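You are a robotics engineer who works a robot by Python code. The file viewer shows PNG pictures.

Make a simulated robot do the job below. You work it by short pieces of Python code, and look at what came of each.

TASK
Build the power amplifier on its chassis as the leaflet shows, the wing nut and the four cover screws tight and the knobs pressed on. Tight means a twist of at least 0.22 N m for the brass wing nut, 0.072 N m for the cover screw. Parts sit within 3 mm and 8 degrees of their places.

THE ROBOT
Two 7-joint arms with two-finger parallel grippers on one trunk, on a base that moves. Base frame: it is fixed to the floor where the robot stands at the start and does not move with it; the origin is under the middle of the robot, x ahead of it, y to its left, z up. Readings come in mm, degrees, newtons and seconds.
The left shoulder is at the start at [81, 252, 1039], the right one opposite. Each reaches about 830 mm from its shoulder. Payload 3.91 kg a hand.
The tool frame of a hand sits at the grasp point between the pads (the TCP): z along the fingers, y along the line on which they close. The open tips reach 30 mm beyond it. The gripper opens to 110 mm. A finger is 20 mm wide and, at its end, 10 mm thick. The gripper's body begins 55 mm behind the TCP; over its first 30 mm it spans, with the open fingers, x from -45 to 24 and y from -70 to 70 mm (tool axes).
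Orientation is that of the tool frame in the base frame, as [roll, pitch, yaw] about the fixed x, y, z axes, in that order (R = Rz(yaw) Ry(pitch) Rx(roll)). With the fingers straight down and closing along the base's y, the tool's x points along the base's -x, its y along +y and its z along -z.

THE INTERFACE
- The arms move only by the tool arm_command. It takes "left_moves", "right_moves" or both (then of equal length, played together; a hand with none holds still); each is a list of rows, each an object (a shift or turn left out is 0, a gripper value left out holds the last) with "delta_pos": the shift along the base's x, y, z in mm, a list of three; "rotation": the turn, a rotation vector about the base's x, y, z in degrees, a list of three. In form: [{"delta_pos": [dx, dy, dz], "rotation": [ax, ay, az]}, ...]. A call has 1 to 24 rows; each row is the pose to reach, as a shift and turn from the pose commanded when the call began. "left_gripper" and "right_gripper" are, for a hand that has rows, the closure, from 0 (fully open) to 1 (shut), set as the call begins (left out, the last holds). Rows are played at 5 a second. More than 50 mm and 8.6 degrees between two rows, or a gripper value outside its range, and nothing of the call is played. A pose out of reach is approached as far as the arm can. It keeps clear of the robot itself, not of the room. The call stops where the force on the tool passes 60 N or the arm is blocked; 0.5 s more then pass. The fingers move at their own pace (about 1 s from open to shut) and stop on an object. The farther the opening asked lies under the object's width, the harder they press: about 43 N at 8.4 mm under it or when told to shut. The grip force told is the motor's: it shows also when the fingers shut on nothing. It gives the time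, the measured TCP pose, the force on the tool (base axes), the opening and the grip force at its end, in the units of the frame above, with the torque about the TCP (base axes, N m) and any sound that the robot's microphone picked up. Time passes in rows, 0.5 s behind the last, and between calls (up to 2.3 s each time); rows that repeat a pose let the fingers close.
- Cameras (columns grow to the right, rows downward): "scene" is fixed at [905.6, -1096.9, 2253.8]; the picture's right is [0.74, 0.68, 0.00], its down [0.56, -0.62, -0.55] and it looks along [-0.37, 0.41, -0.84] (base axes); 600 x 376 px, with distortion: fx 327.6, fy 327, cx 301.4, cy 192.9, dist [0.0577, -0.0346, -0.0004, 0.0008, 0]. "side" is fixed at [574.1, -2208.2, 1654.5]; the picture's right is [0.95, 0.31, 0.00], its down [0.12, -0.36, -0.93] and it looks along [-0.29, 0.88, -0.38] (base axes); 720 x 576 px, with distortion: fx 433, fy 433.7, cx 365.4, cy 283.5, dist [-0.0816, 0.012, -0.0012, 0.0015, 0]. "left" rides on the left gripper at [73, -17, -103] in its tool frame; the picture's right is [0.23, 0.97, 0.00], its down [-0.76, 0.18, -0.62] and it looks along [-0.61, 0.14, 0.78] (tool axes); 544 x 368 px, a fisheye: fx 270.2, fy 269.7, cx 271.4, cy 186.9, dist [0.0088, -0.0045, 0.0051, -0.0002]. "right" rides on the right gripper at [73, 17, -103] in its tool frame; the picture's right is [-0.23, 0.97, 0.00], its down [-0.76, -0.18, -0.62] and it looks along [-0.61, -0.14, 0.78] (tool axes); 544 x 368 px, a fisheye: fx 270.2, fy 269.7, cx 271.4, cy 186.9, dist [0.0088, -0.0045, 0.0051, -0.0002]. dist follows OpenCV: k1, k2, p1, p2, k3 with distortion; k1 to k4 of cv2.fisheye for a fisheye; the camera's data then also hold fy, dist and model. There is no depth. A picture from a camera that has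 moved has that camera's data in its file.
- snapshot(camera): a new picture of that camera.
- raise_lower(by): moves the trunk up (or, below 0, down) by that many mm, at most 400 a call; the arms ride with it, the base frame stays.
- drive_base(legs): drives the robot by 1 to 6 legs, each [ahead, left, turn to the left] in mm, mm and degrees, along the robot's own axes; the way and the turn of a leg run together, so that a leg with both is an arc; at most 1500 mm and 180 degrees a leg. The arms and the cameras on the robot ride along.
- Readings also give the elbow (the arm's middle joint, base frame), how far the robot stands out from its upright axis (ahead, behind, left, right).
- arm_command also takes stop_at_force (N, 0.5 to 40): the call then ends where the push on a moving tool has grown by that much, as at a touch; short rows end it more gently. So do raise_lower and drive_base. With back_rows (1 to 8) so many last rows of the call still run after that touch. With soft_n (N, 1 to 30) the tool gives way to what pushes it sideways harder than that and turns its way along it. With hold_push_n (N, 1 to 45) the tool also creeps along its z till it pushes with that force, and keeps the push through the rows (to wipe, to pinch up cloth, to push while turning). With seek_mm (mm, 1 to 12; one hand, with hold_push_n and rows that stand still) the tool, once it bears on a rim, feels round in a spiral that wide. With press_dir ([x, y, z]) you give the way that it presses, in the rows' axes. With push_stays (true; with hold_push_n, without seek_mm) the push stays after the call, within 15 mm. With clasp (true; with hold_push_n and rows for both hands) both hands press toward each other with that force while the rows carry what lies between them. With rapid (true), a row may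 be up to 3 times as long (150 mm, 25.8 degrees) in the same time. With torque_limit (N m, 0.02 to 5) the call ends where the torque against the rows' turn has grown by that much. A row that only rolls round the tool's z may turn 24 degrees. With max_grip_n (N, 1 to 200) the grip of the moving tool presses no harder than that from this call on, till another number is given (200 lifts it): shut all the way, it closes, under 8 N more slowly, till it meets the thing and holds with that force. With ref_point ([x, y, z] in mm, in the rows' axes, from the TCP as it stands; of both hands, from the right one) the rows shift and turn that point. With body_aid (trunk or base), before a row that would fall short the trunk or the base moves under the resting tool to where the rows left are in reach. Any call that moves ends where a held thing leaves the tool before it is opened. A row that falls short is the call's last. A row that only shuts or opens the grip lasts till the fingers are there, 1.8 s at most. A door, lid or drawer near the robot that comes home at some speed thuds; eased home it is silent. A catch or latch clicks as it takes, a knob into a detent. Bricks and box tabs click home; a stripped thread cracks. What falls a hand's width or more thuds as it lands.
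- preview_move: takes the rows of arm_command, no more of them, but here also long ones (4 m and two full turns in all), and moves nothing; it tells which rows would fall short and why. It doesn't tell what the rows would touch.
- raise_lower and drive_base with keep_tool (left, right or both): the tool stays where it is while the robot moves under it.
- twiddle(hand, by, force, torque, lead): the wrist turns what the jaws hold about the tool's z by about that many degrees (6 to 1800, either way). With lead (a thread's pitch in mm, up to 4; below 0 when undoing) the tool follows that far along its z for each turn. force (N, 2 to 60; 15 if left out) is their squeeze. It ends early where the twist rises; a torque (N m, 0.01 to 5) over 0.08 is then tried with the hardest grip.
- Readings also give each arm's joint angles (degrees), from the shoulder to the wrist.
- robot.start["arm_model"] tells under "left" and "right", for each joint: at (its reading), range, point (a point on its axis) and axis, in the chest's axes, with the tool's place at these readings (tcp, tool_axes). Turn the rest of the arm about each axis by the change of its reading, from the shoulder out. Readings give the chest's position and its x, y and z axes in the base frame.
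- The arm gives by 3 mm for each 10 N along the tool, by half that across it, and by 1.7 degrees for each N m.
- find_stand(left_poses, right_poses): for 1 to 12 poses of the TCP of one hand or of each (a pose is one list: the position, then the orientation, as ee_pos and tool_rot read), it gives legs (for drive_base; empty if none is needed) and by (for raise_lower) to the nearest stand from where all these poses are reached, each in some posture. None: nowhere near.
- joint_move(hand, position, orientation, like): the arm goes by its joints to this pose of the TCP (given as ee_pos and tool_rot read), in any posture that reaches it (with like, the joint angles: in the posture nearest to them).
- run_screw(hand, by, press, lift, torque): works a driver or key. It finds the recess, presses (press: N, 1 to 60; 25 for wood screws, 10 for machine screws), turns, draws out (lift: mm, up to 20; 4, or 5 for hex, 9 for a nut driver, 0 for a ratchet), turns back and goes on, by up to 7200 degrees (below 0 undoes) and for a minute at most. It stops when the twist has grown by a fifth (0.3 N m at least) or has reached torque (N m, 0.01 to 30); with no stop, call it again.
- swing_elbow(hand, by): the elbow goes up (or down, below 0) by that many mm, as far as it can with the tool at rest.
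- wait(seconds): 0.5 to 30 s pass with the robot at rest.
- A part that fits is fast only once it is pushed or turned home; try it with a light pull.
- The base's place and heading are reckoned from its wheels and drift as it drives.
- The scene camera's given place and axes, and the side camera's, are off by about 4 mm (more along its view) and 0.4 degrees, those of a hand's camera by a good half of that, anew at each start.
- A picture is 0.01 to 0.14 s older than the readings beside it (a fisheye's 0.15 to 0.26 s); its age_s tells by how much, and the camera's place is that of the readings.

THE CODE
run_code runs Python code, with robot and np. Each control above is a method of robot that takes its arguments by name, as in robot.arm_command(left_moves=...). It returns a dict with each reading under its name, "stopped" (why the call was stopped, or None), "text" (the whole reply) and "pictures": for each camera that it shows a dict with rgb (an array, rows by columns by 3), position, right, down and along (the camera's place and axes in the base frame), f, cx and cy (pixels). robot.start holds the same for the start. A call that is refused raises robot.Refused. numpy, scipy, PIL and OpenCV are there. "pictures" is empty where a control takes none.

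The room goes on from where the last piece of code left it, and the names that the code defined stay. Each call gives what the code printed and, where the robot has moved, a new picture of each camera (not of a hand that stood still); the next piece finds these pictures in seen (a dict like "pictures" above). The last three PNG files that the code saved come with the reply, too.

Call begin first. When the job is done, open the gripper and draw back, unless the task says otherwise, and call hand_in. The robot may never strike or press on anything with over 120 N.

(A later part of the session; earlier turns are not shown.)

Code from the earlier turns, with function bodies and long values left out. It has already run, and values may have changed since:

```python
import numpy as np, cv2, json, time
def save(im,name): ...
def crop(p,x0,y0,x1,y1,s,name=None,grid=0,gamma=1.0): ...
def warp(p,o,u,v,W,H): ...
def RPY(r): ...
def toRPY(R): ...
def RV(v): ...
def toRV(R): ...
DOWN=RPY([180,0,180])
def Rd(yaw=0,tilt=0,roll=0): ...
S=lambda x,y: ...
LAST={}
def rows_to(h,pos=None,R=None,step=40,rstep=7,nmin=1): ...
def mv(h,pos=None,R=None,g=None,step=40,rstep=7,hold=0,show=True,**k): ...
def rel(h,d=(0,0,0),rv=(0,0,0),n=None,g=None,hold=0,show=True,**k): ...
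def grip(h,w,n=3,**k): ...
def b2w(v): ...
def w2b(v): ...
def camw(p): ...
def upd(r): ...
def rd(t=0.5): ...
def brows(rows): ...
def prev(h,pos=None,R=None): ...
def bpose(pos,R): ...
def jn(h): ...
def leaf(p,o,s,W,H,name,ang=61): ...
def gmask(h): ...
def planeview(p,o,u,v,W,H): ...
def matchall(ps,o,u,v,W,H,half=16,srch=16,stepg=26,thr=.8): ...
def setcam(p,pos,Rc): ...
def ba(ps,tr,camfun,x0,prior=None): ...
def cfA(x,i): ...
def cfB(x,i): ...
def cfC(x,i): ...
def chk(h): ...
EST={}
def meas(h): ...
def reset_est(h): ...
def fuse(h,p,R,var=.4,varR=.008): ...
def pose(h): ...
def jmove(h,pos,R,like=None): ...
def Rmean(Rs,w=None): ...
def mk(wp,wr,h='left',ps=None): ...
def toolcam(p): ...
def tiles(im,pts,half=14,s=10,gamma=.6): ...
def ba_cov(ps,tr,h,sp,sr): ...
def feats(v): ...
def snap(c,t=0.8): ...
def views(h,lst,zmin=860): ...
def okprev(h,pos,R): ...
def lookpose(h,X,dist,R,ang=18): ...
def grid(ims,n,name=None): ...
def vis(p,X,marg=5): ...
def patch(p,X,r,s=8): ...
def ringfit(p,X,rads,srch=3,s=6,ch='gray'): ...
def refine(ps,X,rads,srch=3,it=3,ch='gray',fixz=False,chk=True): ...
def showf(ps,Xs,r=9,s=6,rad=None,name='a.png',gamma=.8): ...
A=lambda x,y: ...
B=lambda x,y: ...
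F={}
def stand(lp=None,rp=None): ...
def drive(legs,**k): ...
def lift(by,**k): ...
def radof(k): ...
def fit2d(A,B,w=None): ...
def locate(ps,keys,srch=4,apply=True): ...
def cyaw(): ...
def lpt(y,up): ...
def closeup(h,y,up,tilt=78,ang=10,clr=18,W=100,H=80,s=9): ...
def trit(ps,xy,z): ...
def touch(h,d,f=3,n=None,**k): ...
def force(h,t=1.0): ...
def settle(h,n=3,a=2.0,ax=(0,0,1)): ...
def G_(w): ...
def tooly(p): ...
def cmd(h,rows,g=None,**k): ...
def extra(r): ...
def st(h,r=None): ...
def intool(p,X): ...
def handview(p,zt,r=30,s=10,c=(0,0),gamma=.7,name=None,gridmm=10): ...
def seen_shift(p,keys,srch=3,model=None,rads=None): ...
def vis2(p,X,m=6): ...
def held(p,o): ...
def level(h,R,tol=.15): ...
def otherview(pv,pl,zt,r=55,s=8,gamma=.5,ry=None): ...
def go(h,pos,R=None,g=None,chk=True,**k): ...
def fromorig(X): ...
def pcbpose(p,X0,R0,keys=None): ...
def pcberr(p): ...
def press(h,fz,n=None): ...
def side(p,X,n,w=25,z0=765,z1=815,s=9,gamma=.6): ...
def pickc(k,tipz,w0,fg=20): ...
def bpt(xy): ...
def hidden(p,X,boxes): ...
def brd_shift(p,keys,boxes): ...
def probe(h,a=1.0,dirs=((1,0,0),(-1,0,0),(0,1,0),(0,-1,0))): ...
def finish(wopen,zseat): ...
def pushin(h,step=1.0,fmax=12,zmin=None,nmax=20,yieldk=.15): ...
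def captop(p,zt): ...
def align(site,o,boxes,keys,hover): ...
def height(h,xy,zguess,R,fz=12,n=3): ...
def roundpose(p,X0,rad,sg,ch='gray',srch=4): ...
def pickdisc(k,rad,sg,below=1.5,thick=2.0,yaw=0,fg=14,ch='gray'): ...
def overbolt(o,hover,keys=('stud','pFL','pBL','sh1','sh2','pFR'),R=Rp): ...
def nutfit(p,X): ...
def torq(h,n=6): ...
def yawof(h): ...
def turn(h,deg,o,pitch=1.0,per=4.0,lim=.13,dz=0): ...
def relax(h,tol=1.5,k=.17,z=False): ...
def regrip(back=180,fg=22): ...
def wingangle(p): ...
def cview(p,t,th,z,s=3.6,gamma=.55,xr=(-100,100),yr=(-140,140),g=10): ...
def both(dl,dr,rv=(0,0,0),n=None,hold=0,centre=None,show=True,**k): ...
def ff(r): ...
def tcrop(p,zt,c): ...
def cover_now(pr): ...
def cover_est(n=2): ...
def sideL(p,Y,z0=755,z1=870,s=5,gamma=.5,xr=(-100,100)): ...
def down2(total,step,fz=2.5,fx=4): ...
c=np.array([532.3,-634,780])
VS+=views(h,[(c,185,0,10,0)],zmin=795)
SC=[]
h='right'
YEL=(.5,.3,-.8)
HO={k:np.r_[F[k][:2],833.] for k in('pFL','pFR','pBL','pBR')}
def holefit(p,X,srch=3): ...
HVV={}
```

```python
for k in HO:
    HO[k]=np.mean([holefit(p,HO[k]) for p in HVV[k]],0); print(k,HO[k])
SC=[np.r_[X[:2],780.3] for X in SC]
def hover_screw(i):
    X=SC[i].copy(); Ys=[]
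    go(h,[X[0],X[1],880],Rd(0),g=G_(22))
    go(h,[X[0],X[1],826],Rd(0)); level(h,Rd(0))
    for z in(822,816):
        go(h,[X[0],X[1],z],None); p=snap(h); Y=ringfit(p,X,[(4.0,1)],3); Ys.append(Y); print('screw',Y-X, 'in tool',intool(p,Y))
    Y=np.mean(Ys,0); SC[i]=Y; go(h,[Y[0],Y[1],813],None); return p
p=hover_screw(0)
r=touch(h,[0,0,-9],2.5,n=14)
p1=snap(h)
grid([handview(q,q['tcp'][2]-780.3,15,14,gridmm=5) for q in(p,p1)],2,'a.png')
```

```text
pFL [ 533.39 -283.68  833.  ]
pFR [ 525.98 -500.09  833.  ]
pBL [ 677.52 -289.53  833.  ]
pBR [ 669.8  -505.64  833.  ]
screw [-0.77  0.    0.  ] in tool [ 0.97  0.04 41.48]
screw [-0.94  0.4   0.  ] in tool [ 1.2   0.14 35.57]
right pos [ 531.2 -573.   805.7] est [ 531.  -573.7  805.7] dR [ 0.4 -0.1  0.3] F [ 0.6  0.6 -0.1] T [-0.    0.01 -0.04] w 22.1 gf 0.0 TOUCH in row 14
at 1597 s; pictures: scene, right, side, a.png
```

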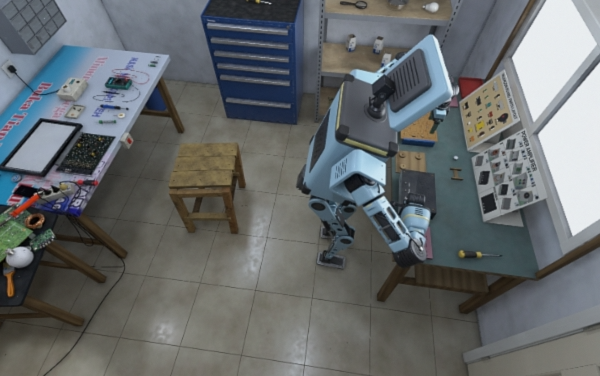

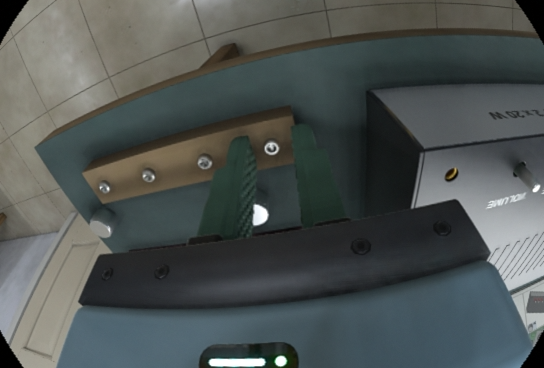

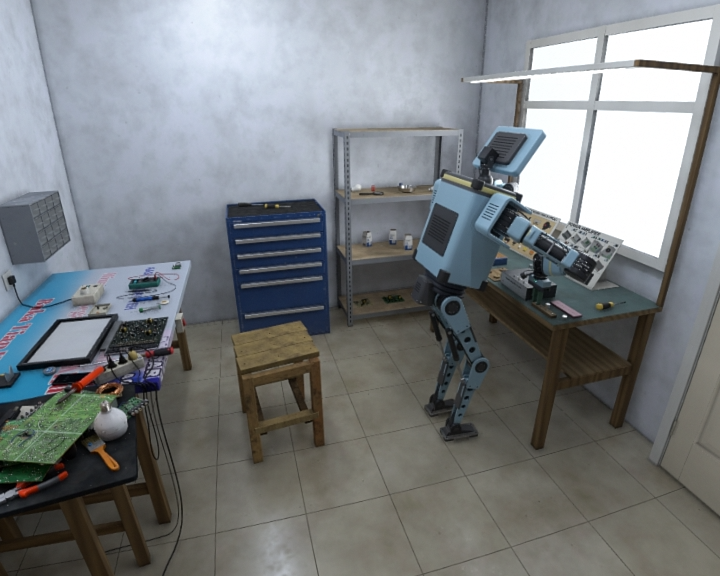

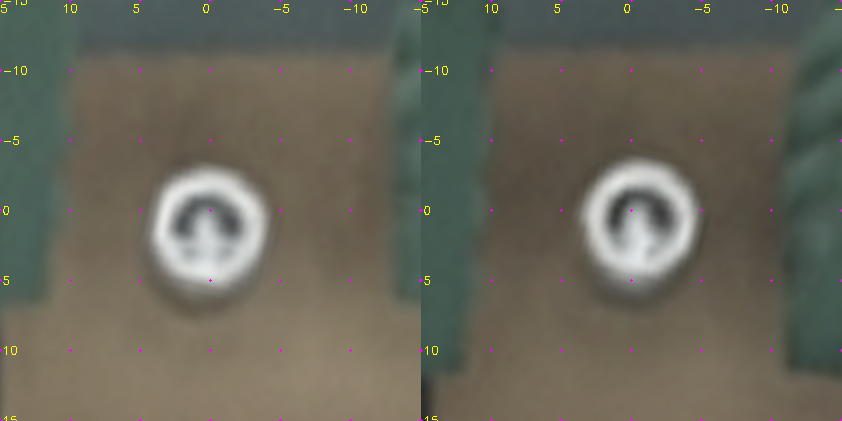

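```python
rel(h,[0,-0.3,0.7],n=1,hold=2)
r=grip(h,0,n=7,max_grip_n=18)
p2=snap(h)
for d,n in((2,4),(6,6),(14,8)):
    r=rel(h,[0,0,d],n=n,hold=2)
    if abs(r[h+'_mean force'][2])>3: break
p3=snap(h)
grid([handview(q,26.5,15,14,gridmm=5) for q in(p2,p3)],2,'a.png')
```

```text
right pos [ 531.  -573.3  805.8] est [ 531.1 -573.9  806.3] dR [ 0.4 -0.1  0.3] F [ 0.1 -0.3  0.3] T [-0.03 -0.03  0.  ] w 22.1 gf 0.0 
right pos [ 531.6 -573.2  807.5] est [ 531.1 -573.8  806.5] dR [ 0.4 -0.1  0.3] F [0.  0.  0.1] T [-0.03 -0.01 -0.01] w 7.7 gf 32.5 
right pos [ 530.7 -572.8  809.6] est [ 531.2 -573.7  808.7] dR [ 0.4 -0.1  0.3] F [ 0.3 -0.4 -0. ] T [ 0.   -0.04  0.01] w 7.7 gf 32.2 
right pos [ 530.9 -574.   815. ] est [ 531.2 -573.7  814.7] dR [ 0.4 -0.1  0.4] F [ 0.3 -0.1  0.4] T [-0.01 -0.   -0.03] w 7.7 gf 32.1 
right pos [ 531.  -573.7  828.8] est [ 531.2 -573.7  828.7] dR [ 0.4 -0.1  0.3] F [0.1 0.  0.1] T [0.01 0.   0.02] w 7.7 gf 32.4
at 1606 s; pictures: scene, right, side, a.png
```

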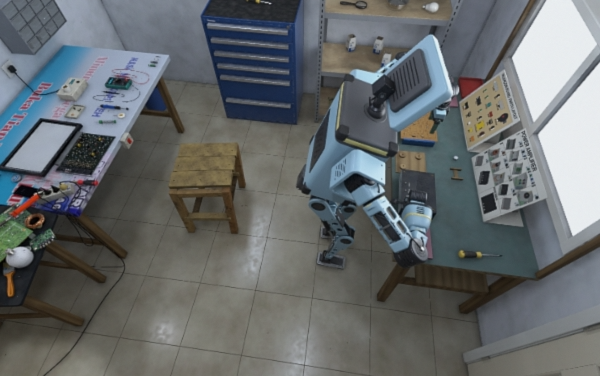

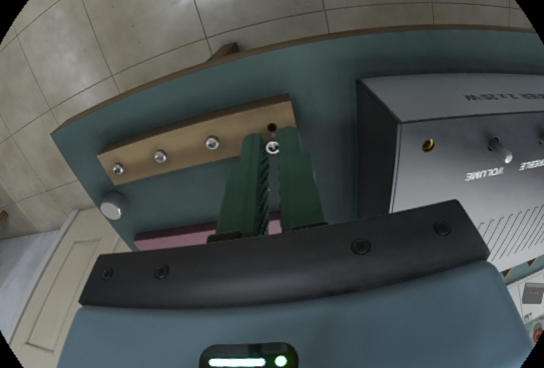

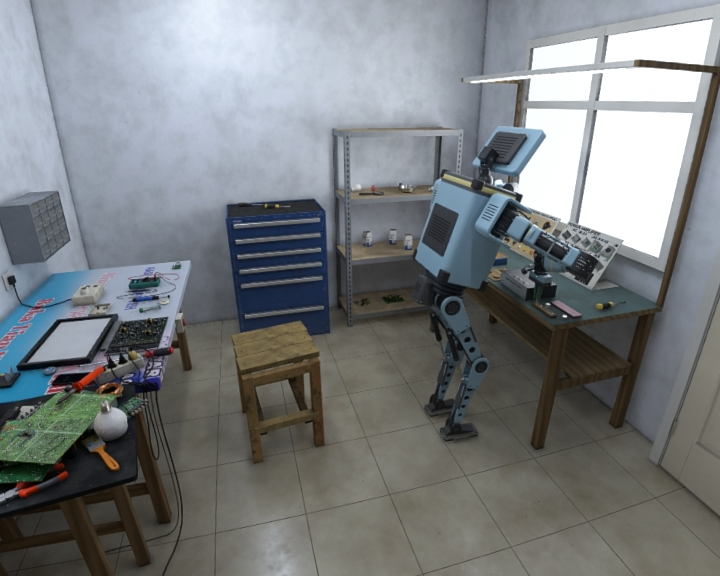

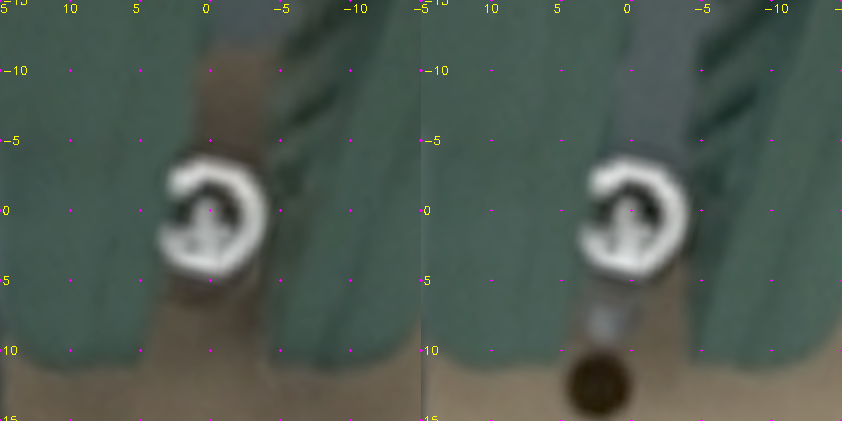

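```python
go(h,[531,-574,900],None); go(h,[620,-420,1000],Rd(0))
Xs=np.array([620,-420,965.])
RL=Rd(0,0,-80); TL=lookpose('left',Xs,185,RL,17); print(TL)
go('left',[620,-200,1000],Rd(0,0,-40),g=G_(36)); go('left',TL+[0,60,0],RL); go('left',TL,RL)
def sideview(pv,pr,axis='x',r=10,z0=22,z1=46,s=18,gamma=.7):
    R=pr['Rt']; a=R[:,0] if axis=='x' else R[:,1]
    im=warp(pv,pr['tcp']-a*r+R[:,2]*z0,a/s,R[:,2]/s,int(2*r*s),int((z1-z0)*s)); im=(255*(im/255.)**gamma).astype(np.uint8)
    for z in range(int(np.ceil(z0/5)*5),int(z1)+1,5):
        cv2.putText(im,str(z),(0,int((z-z0)*s)+4),0,.4,(255,255,0),1)
        for x in range(-int(r//5)*5,int(r)+1,5): cv2.circle(im,(int((x+r)*s),int((z-z0)*s)),1,(255,0,255) if x else (255,255,0),-1)
    return im
pl=snap('left'); pr=snap(h); i1=sideview(pl,pr,'x',14)
go(h,[620,-420,1000],Rd(-90)); pl2=snap('left'); pr2=snap(h); i2=sideview(pl2,pr2,'y',14)
grid([i1,i2],2,'a.png')
```

```text
[ 638.91 -344.25  961.09]
at 1623 s; pictures: scene, right, left, side, a.png
```

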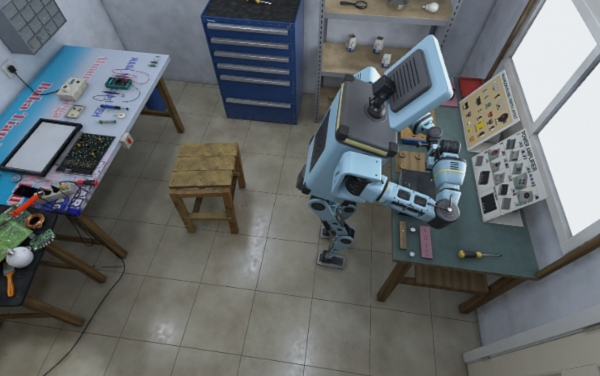

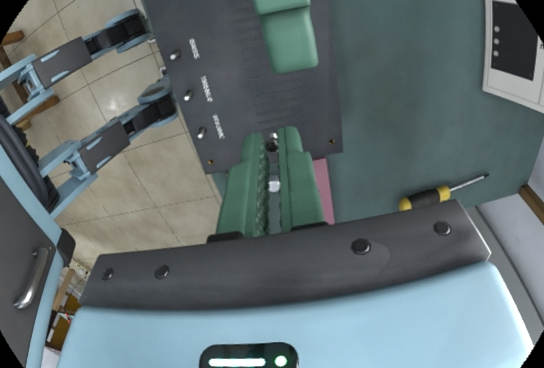

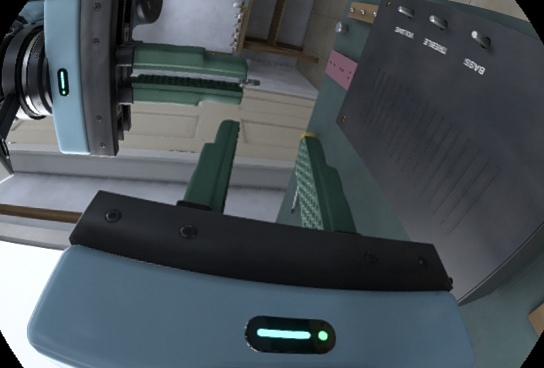

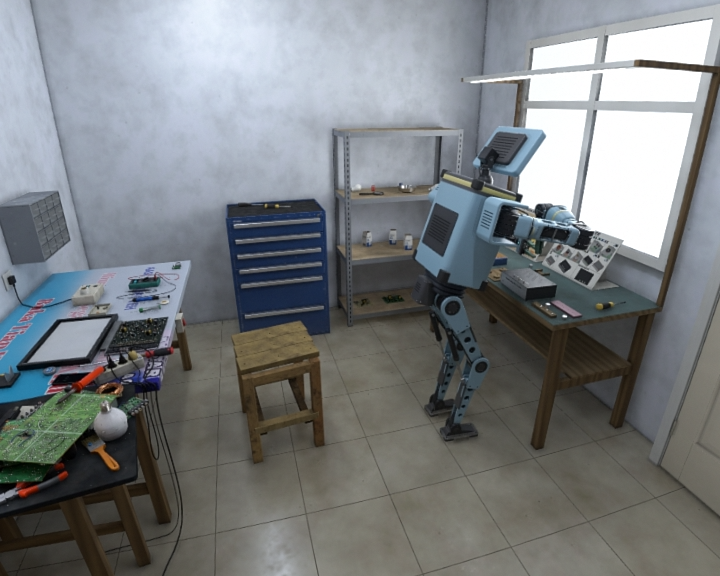

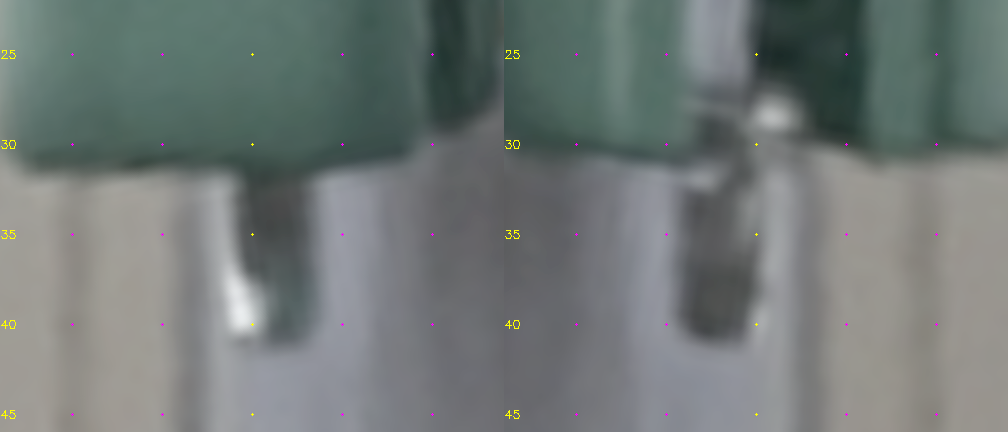

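```python
go('left',TL+[0,120,30],RL); go('left',[620,-120,1030],Rd(0),g=G_(36))
go(h,[580,-470,930],Rd(0))
oS=np.array([0.2,0,40.7])
def hover_hole(k,oS,zs=(890,886,884)):
    X=HO[k].copy(); R=Rd(0); off=R@oS
    go(h,[X[0]-off[0],X[1]-off[1],897],R); level(h,R); Ys=[]; ps=[]
    for z in zs:
        p_=pose(h)[0]; go(h,[p_[0],p_[1],z],None); p=snap(h); Y=holefit(p,X,2.5); ps.append(p)
        print('hole',None if Y is None else (Y-X)[:2].round(2),'tip-hole',(held(p,oS)-(X if Y is None else Y)).round(2),toRPY(p['Rt']@DOWN.T).round(2))
    return ps
ps=hover_hole('pFR',oS)
grid([handview(q,q['tcp'][2]-833,12,14,gridmm=5) for q in ps],3,'a.png')
```

```text
hole [-0.11  0.25] tip-hole [ 0.88 -0.83 16.55] [-0.33 -0.02  0.08]
hole [-0.51  0.5 ] tip-hole [ 0.95 -0.97 12.49] [-0.26 -0.    0.03]
hole [-0.01  0.5 ] tip-hole [ 0.7  -0.88 10.51] [-0.32 -0.01  0.03]
at 1638 s; pictures: scene, right, left, side, a.png
```

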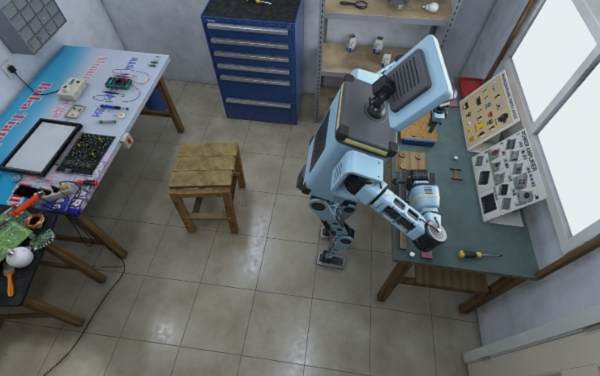

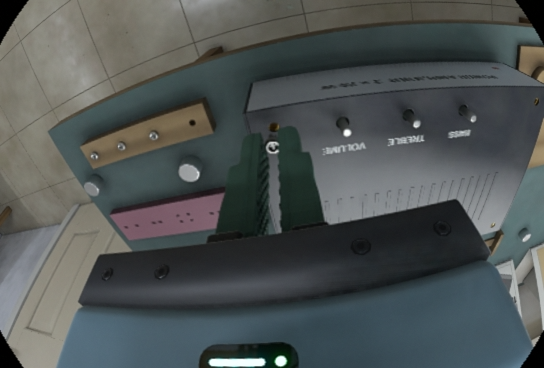

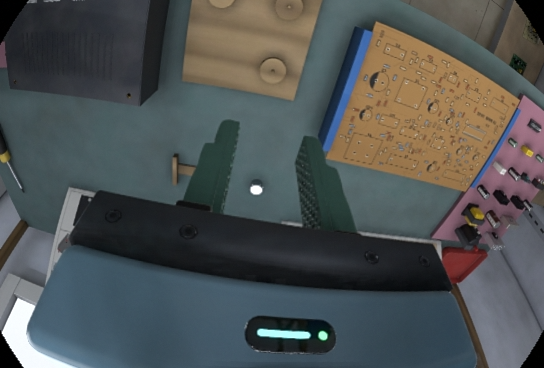

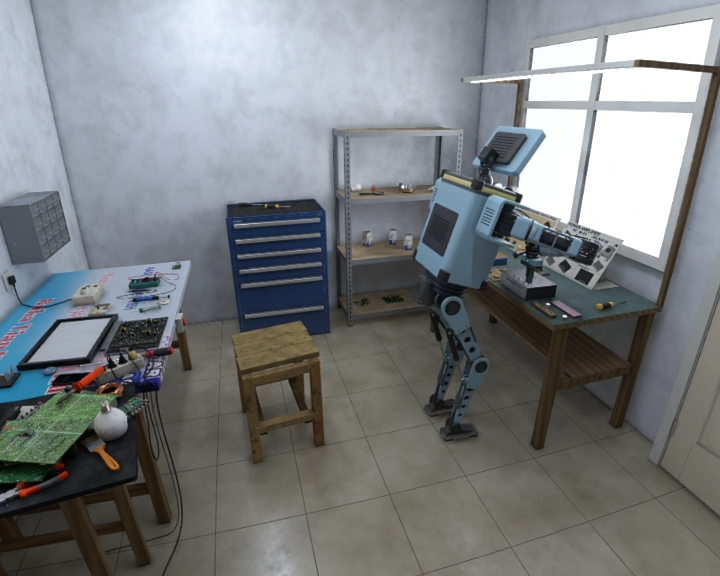

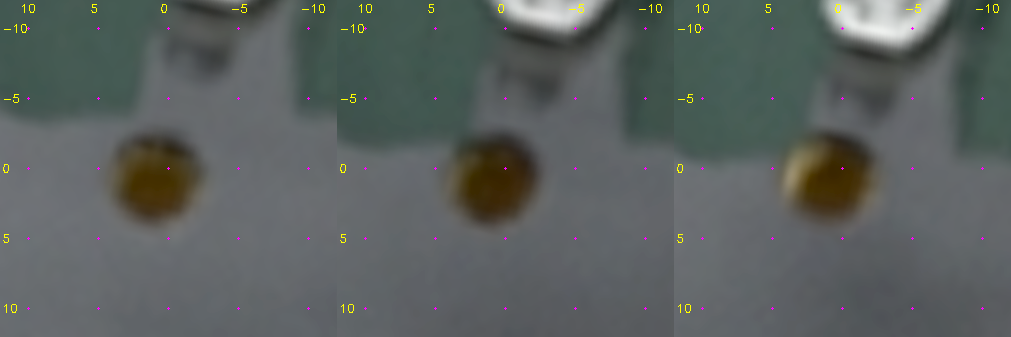

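```python
rel(h,[-0.8,0.85,0],n=1,hold=2,show=False)
p=snap(h); Y=holefit(p,HO['pFR'],2.5); print('tip-hole',held(p,oS)-Y)
rel(h,[0,0,-8],n=4,hold=1)
r=touch(h,[0,0,-10],2.5,n=20)
p=snap(h); print(held(p,oS),LAST[h+'_mean force'])
grid([handview(p,26.5,15,14,gridmm=5)],1,'a.png')
```

```text
tip-hole [-0.13  0.02 10.  ]
right pos [ 525.  -498.4  876. ] est [ 525.8 -499.5  876. ] dR [-0.3  0.   0.1] F [-0.7 -0.3  0.6] T [0.02 0.01 0.03] w 7.7 gf 32.6 
right pos [ 525.6 -499.7  868.1] est [ 525.8 -499.5  868.1] dR [-0.4  0.1  0.1] F [-0.8 -0.1 -0.6] T [ 0.   -0.01  0.01] w 7.7 gf 32.4 TOUCH in row 17
[ 525.74 -499.7   827.22] [-0.89 -0.96 -0.39]
at 1646 s; pictures: scene, right, side, a.png
```

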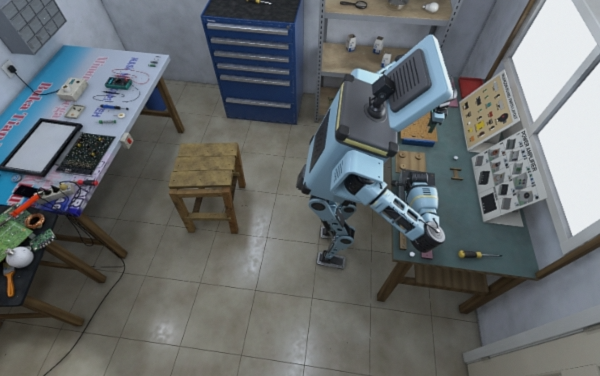

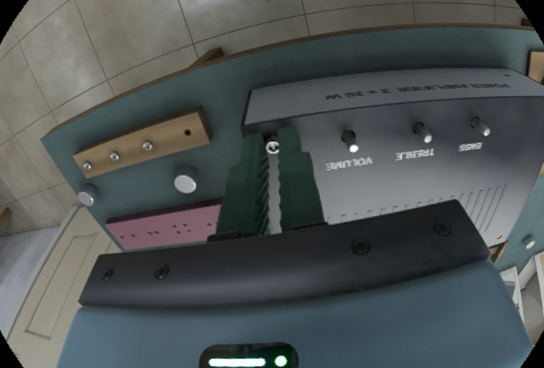

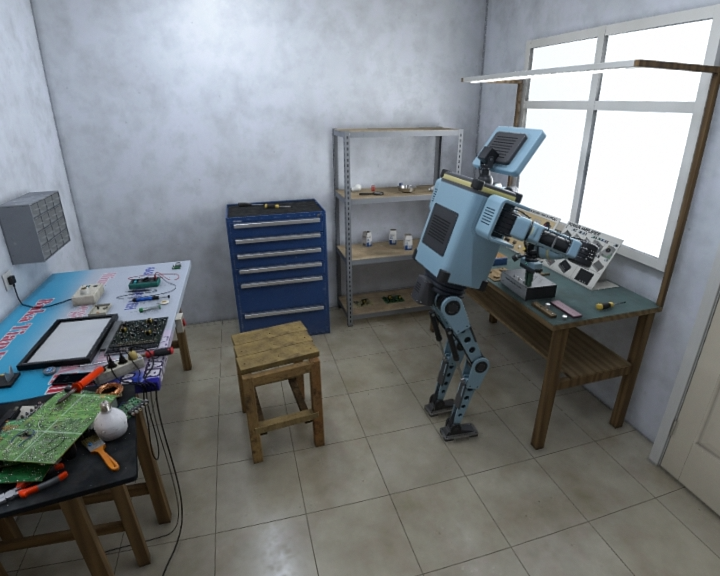

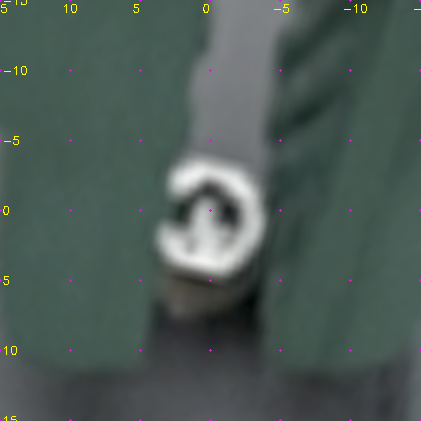

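```python
jn(h)
r=rel(h,[0,0,-0.8],n=2,hold=4)
for i in range(3):
    r=turn(h,-60,oS,pitch=0.7,per=8,lim=None); rd(.5); st(h)
jn(h)
r=rel(h,[0,0,1.0],n=2,hold=4)
r=rel(h,[0,0,0.8],n=2,hold=4)
```

```text
right joints [87.4, 32.1, -99.3, 126.3, -116.2, 85.0, -82.7] elbow [ 536.49 -805.69 1099.4 ]
right pos [ 525.7 -499.6  868.1] est [ 525.9 -499.5  867.2] dR [-0.5  0.  -0.1] F [-0.2 -3.2  2.9] T [-0.09  0.03  0.  ] w 7.7 gf 32.2 
right pos [ 525.5 -499.8  868. ] est [ 525.8 -499.6  867.1] dR [ -0.2  -0.3 -59.9] F [-0.7 -2.7  2.9] T [-0.1   0.02  0.03] w 7.6 gf 32.3 
right pos [ 525.3 -500.   867.8] est [ 525.6 -499.6  867. ] dR [  -0.1   -0.2 -120. ] F [-0.5 -2.9  2.5] T [-0.1  -0.01 -0.01] w 7.6 gf 31.7 
right pos [ 525.4 -499.7  867.7] est [ 525.5 -499.5  866.9] dR [   0.1   -0.3 -179.7] F [-0.4 -3.2  2.7] T [-0.08  0.01  0.03] w 7.6 gf 32.6 
right joints [66.1, 31.6, -77.2, 126.3, -124.9, 101.4, 87.1] elbow [ 487.51 -801.3  1015.4 ]
right pos [ 525.4 -499.7  867.7] est [ 525.5 -499.5  867.9] dR [   0.2   -0.3 -179.7] F [ 0.3 -3.2  0. ] T [-0.05 -0.04  0.  ] w 7.6 gf 31.9 
right pos [ 525.4 -499.7  867.7] est [ 525.5 -499.5  868.7] dR [   0.2   -0.3 -179.7] F [ 0.3 -2.5 -2.5] T [-0.07  0.04 -0.01] w 8.0 gf 32.3
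at 1657 s; pictures: scene, right, side
```

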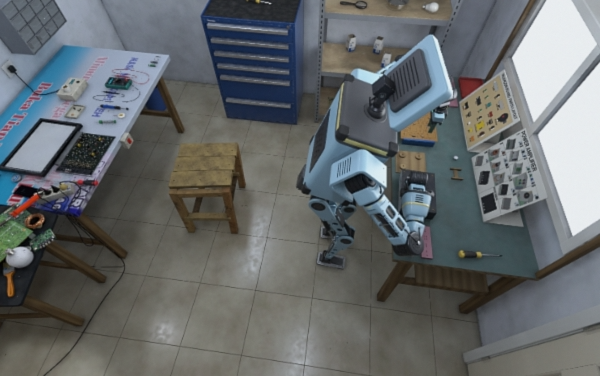

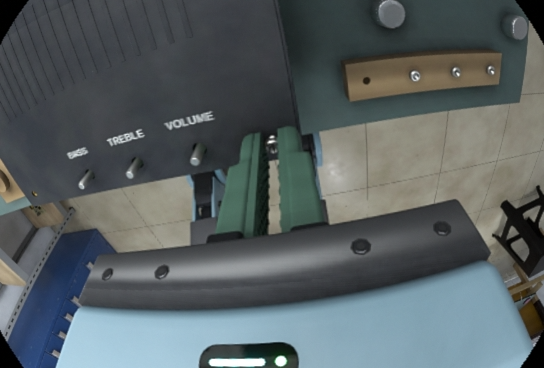

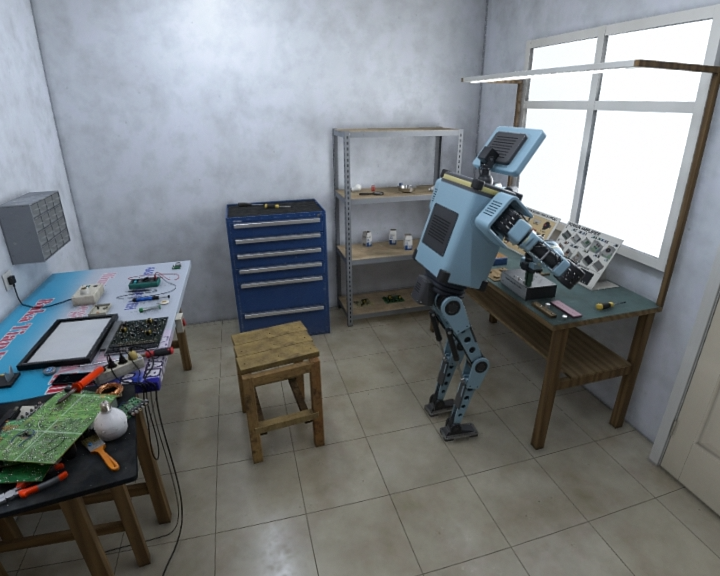

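```python
r=rel(h,[0,-0.4,-0.8],n=1,hold=4)
r=upd(robot.twiddle(hand=h,by=540,force=15,lead=0.7)); extra(r); rd(.5); reset_est(h); st(h); jn(h)
r=rel(h,[0,0,25],n=6,stop_at_force=4)
p_=pose(h)[0]; y_=yawof(h); print(y_)
```

```text
right pos [ 525.4 -499.7  867.7] est [ 525.5 -499.9  867.9] dR [   0.    -0.3 -179.6] F [ 0.2 -0.7 -0.1] T [-0.01 -0.   -0.01] w 7.7 gf 32.0 
  >> fingers rolled: 540.0
  >> strokes: 4
right pos [ 524.3 -499.7  867.4] est [ 524.3 -499.7  867.4] dR [ -0.3  -0.2 179.6] F [ 0.1 -0.3 -0. ] T [-0.01 -0.02  0.02] w 14.7 gf 0.1 
right joints [57.7, 29.8, -68.4, 126.5, -129.6, 107.1, 82.5] elbow [ 461.32 -793.25  982.3 ]
right pos [ 525.3 -500.2  891.9] est [ 524.8 -499.9  892.1] dR [ -0.3  -0.2 179.6] F [-0.1  0.2  0.5] T [-0.01 -0.02 -0.03] w 14.7 gf 0.0 
179.60000000000002
at 1693 s; pictures: scene, right, side
```

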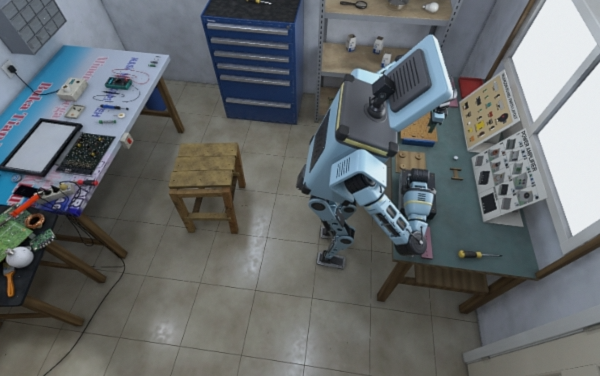

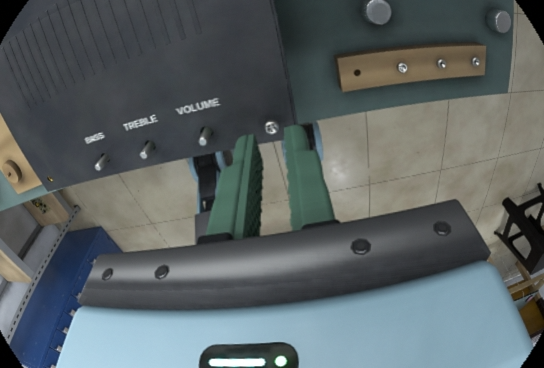

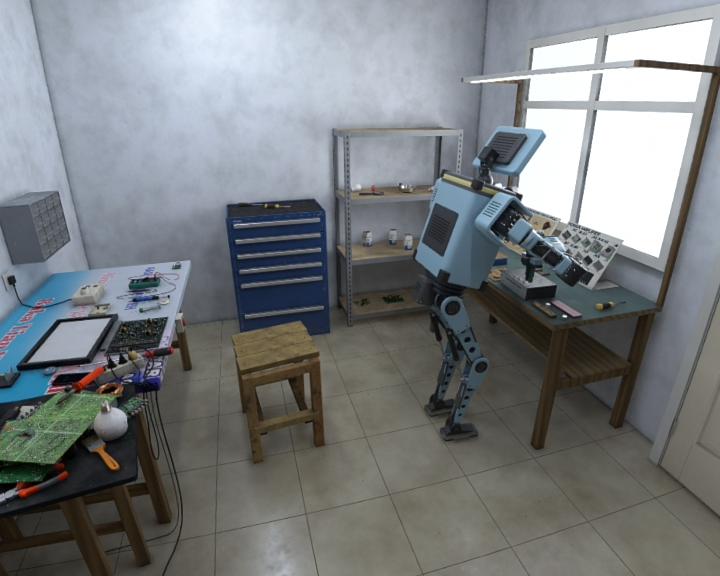

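```python
def unwind():
    p_=pose(h)[0]; go(h,[p_[0],p_[1],905],Rd(-120),chk=False); go(h,[p_[0],p_[1],905],Rd(0)); jn(h)
unwind()
if LAST[h+'_elbow'][2]<1080:
    upd(robot.swing_elbow(hand=h,by=float(1100-LAST[h+'_elbow'][2]))); rd(.8); reset_est(h); jn(h)
def pick_screw(i):
    p=hover_screw(i); Y=SC[i]
    r=mv(h,[Y[0]+.3,Y[1],806.6],None,step=1.0,stop_at_force=2.5,show=False)
    if r['stopped']: print('touched'); rel(h,[0,0,.6],n=1,hold=1,show=False)
    r=grip(h,0,n=7,max_grip_n=18)
    if not 6.5<r[h+'_width']<9: raise RuntimeError('bad grip')
    for d,n in((2,4),(6,6),(14,8)):
        r=rel(h,[0,0,d],n=n,hold=2,show=False)
        if abs(r[h+'_mean force'][2])>3: st(h,r); raise RuntimeError('stuck')
    p3=snap(h); q=tooly(p3); handview(p3,26.5,15,14,gridmm=5,name='a.png')
    Y=ringfit(p3,held(p3,[0,0,26.5]),[(4.0,1)],2.5); o=intool(p3,Y); print('head in tool',o)
    p_=pose(h)[0]; go(h,[p_[0],p_[1],900],None); return o
o=pick_screw(1)
```

```text
right joints [94.3, 32.1, -100.0, 129.4, -110.0, 84.4, -80.6] elbow [ 548.08 -806.27 1134.6 ]
screw [-0.67  0.24  0.  ] in tool [ 1.08 -0.17 41.32]
screw [-0.97 -0.04  0.  ] in tool [ 1.44 -0.26 35.53]
right pos [ 531.2 -613.3  806.5] est [ 531.7 -613.8  806.6] dR [ 0.4  0.  -0.3] F [-0.1 -0.1  0. ] T [-0.02 -0.03  0.03] w 7.7 gf 30.8 
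head in tool [-0.23  0.06 26.5 ]
at 1719 s; pictures: scene, right, side, a.png
```

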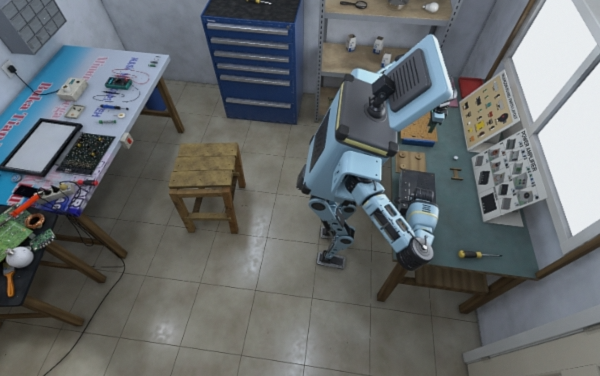

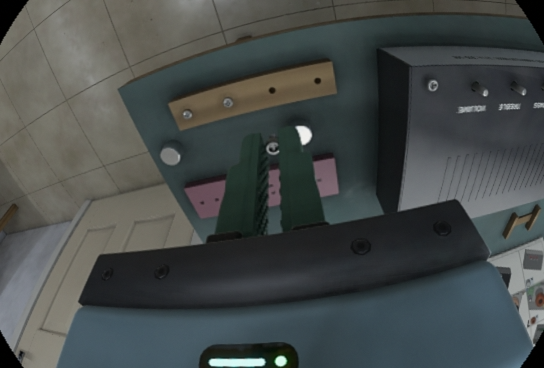

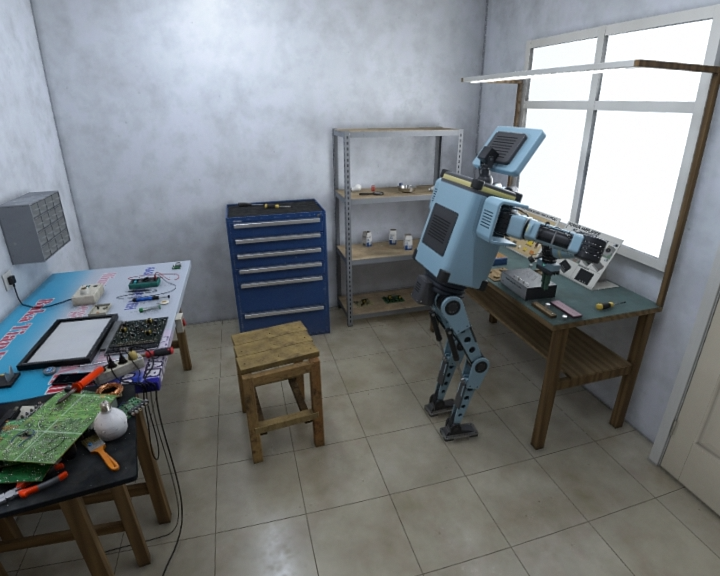

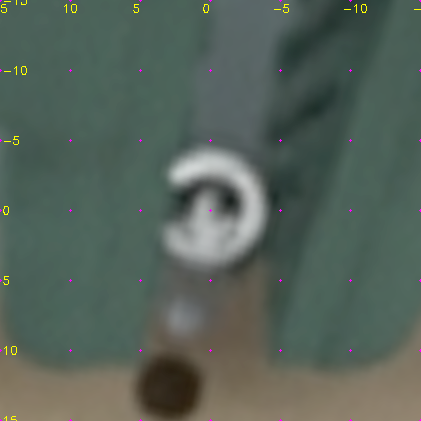

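```python
def insert_screw(k,oS):
    X=HO[k].copy(); R=Rd(0); off=R@oS
    go(h,[X[0]-off[0],X[1]-off[1],897],R); level(h,R); E=[]
    for z in(889,886):
        p_=pose(h)[0]; go(h,[p_[0],p_[1],z],None); p=snap(h); Y=holefit(p,X,2.5); E.append((held(p,oS)-Y)[:2])
    e=np.mean(E,0); print('err',E); rel(h,[-e[0],-e[1]-.15,-2],n=1,hold=2,show=False)
    p=snap(h); Y=holefit(p,X,2.5); e=(held(p,oS)-Y)[:2]+[0,.15]; print('err2',e,Y-X)
    im=handview(p,p['tcp'][2]-833,12,14,gridmm=5)
    if np.linalg.norm(e)>1: save(im,'a.png'); raise RuntimeError('off')
    rel(h,[-e[0]*.7,-e[1]*.7,-8],n=4,hold=1,show=False)
    r=touch(h,[0,0,-10],2.5,n=20)
    p=snap(h); print('tip',held(p,oS),LAST[h+'_mean force'])
    grid([im,handview(p,26.5,12,14,gridmm=5)],2,'a.png'); return held(p,oS)
oS=np.array([o[0]-.2,0,40.7])
tp=insert_screw('pBR',oS)
```

```text
err [array([-0.03, -1.12]), array([ 0.27, -1.25])]
err2 [0.18 0.  ] [0.22 1.37 0.  ]
right pos [ 668.6 -504.1  873.6] est [ 669.3 -504.5  873.6] dR [-0.1 -0.1 -0.5] F [-0.3  0.2  0.6] T [ 0.01 -0.01  0.  ] w 8.0 gf 15.4 TOUCH in row 8 
tip [ 670.12 -504.25  832.8 ] [-0.12  0.22  0.67]
at 1731 s; pictures: scene, right, side, a.png
```

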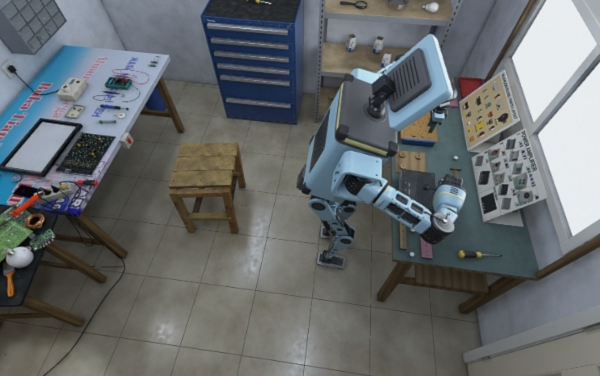

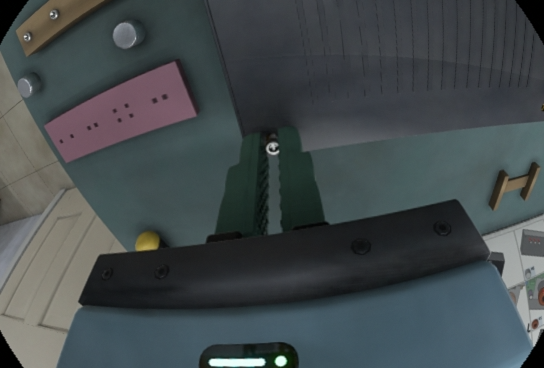

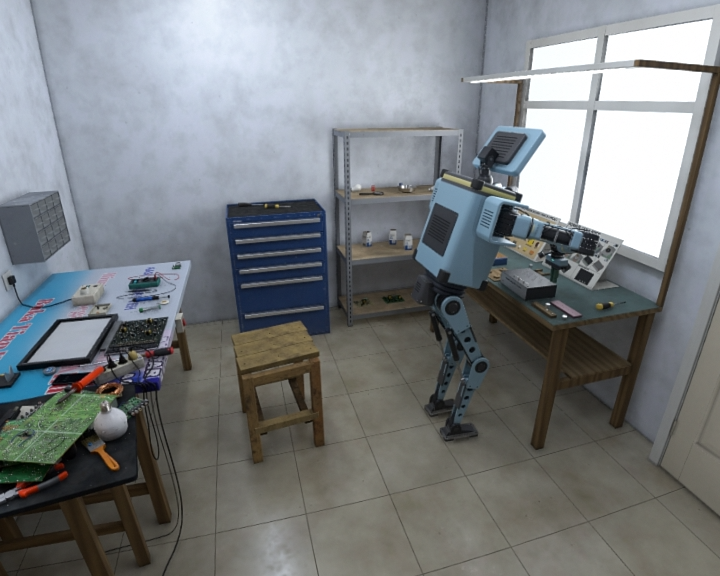

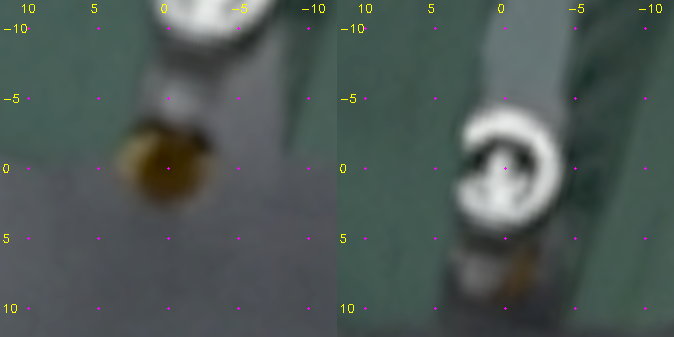

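```python
for i in range(5):
    r=rel(h,[0,0,-.5],n=1,hold=4)
    if r[h+'_mean force'][2]>2.2: break
p=snap(h); handview(p,p['tcp'][2]-833,12,20,gridmm=5,name='a.png',gamma=.5)
```

```text
right pos [ 668.6 -504.1  873.6] est [ 669.4 -504.4  873.1] dR [-0.1 -0.1 -0.5] F [0.2 0.3 0.9] T [ 0.01 -0.03  0.04] w 8.0 gf 15.9 
right pos [ 668.6 -504.1  873.5] est [ 669.4 -504.4  872.6] dR [-0.1 -0.1 -0.5] F [ 0.  -0.3  2.4] T [-0.03  0.03 -0.02] w 8.0 gf 15.3
at 1734 s; pictures: scene, side, a.png
```

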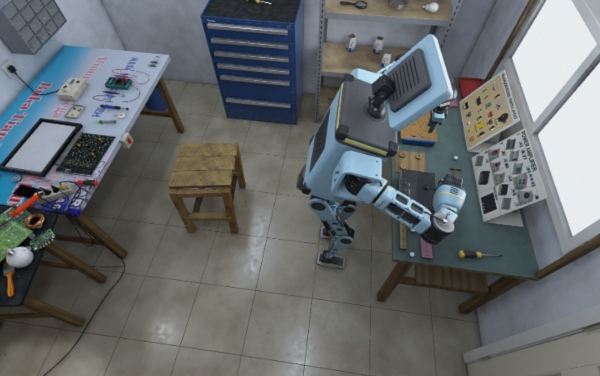

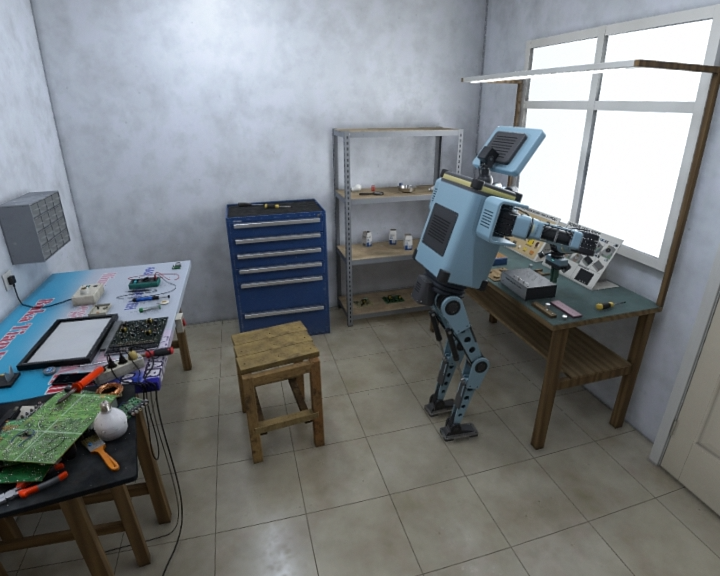

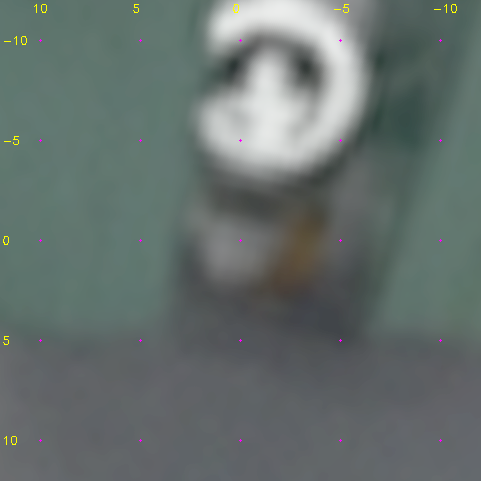

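```python
rel(h,[0,0,2.0],n=1,hold=2,show=False); rel(h,[0.4,-0.9,0],n=1,hold=2,show=False)
p=snap(h); i1=handview(p,p['tcp'][2]-833,12,20,gridmm=5,gamma=.5)
def ease_down(n=16,step=.7,fz=2.0):
    for i in range(n):
        r=rel(h,[0,0,-step],n=1,hold=3,show=False); f=r[h+'_mean force']; print('z %.1f'%EST[h]['p'][2],f.round(1))
        if f[2]>fz: return True
        c=np.where(np.abs(f[:2])>1.2,np.clip(f[:2]*.13,-.4,.4),0)
        if c.any(): rel(h,[c[0],c[1],0],n=1,show=False)
    return False
ease_down(12)
p=snap(h); grid([i1,handview(p,p['tcp'][2]-833,12,20,gridmm=5,gamma=.5)],2,'a.png')
```

```text
z 873.7 [ 0.3 -0.2  0.2]
z 873.0 [0.2 0.2 0.1]
z 872.3 [-0.  -0.3  0.1]
z 871.6 [ 0.1  0.1 -0.1]
z 871.0 [-0.2  0.2  0.1]
z 870.2 [-0.4 -0.2 -0.4]
z 869.5 [ 0.4 -0.6 -0.2]
z 868.7 [-0.8 -0.5 -0.6]
z 868.0 [-0.5 -1.1  2.2]
at 1745 s; pictures: scene, right, side, a.png
```

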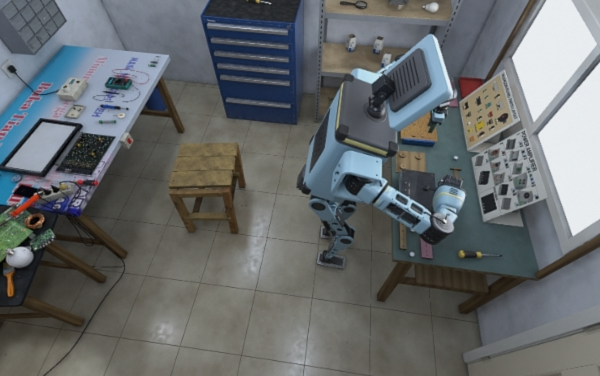

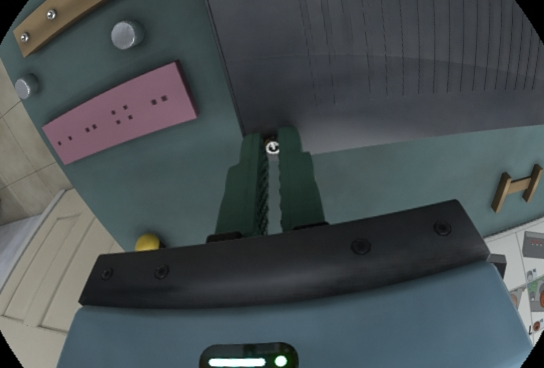

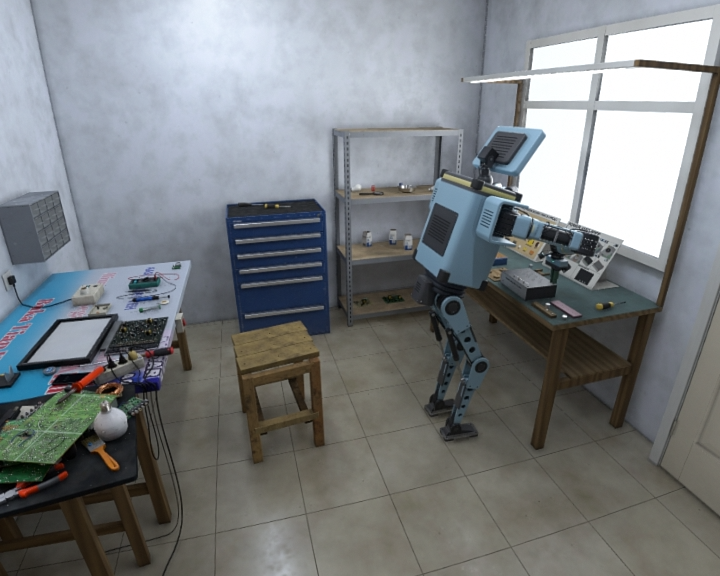

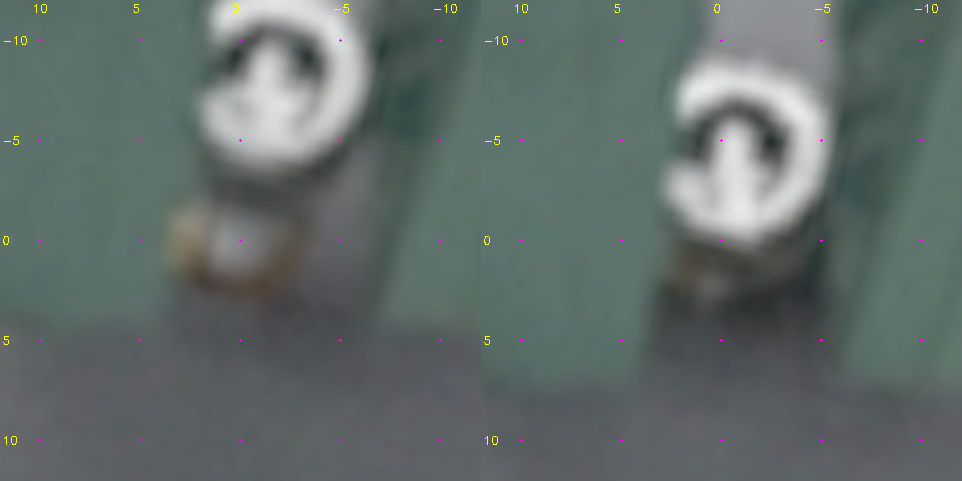

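```python
HT={'pFR':np.array([525.4,-499.9])}
def start_screw(k,oS):
    r=rel(h,[0,0,-0.2],n=1,hold=3,show=False)
    for i in range(3):
        r=turn(h,-60,oS,pitch=0.7,per=8,lim=None); rd(.5)
    st(h); f=LAST[h+'_mean force']
    r=rel(h,[np.clip(f[0]*.14,-.6,.6),np.clip(f[1]*.14,-.6,.6),f[2]*.3+0.9],n=3,hold=4); f=r[h+'_mean force']
    if f[2]>-1.5: raise RuntimeError('thread not caught')
    r=rel(h,[0,0,f[2]*.3],n=1,hold=3); HT[k]=(EST[h]['p']+EST[h]['R']@oS)[:2]
    r=upd(robot.twiddle(hand=h,by=540,force=15,lead=0.7)); extra(r); rd(.5); reset_est(h); st(h)
    r=rel(h,[0,0,25],n=6,stop_at_force=4); p=snap(h); crop(p,200,70,340,190,5,'a.png')
    unwind()
    if LAST[h+'_elbow'][2]<1060:
        upd(robot.swing_elbow(hand=h,by=float(1100-LAST[h+'_elbow'][2]))); rd(.8); reset_est(h); jn(h)
start_screw('pBR',oS); print(HT)
```

```text
right pos [ 668.3 -504.8  867.9] est [ 670.4 -505.1  867.5] dR [  0.1  -0.2 179.8] F [-2.5 -0.6  0.2] T [-0.07  0.08  0.04] w 7.9 gf 15.5 
right pos [ 668.3 -504.8  867.9] est [ 670.1 -505.2  868.4] dR [  0.1  -0.1 179.9] F [-2.4 -0.8  0.5] T [-0.08  0.09  0.01] w 7.9 gf 15.6 
Traceback (most recent call last):
  File "code142", line 15, in <module>
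    start_screw('pBR',oS); print(HT)
    ~~~~~~~~~~~^^^^^^^^^^
  File "code142", line 8, in start_screw
    if f[2]>-1.5: raise RuntimeError('thread not caught')
                  ^^^^^^^^^^^^^^^^^^^^^^^^^^^^^^^^^^^^^^^
RuntimeError: thread not caught
at 1755 s; pictures: scene, right, side
```

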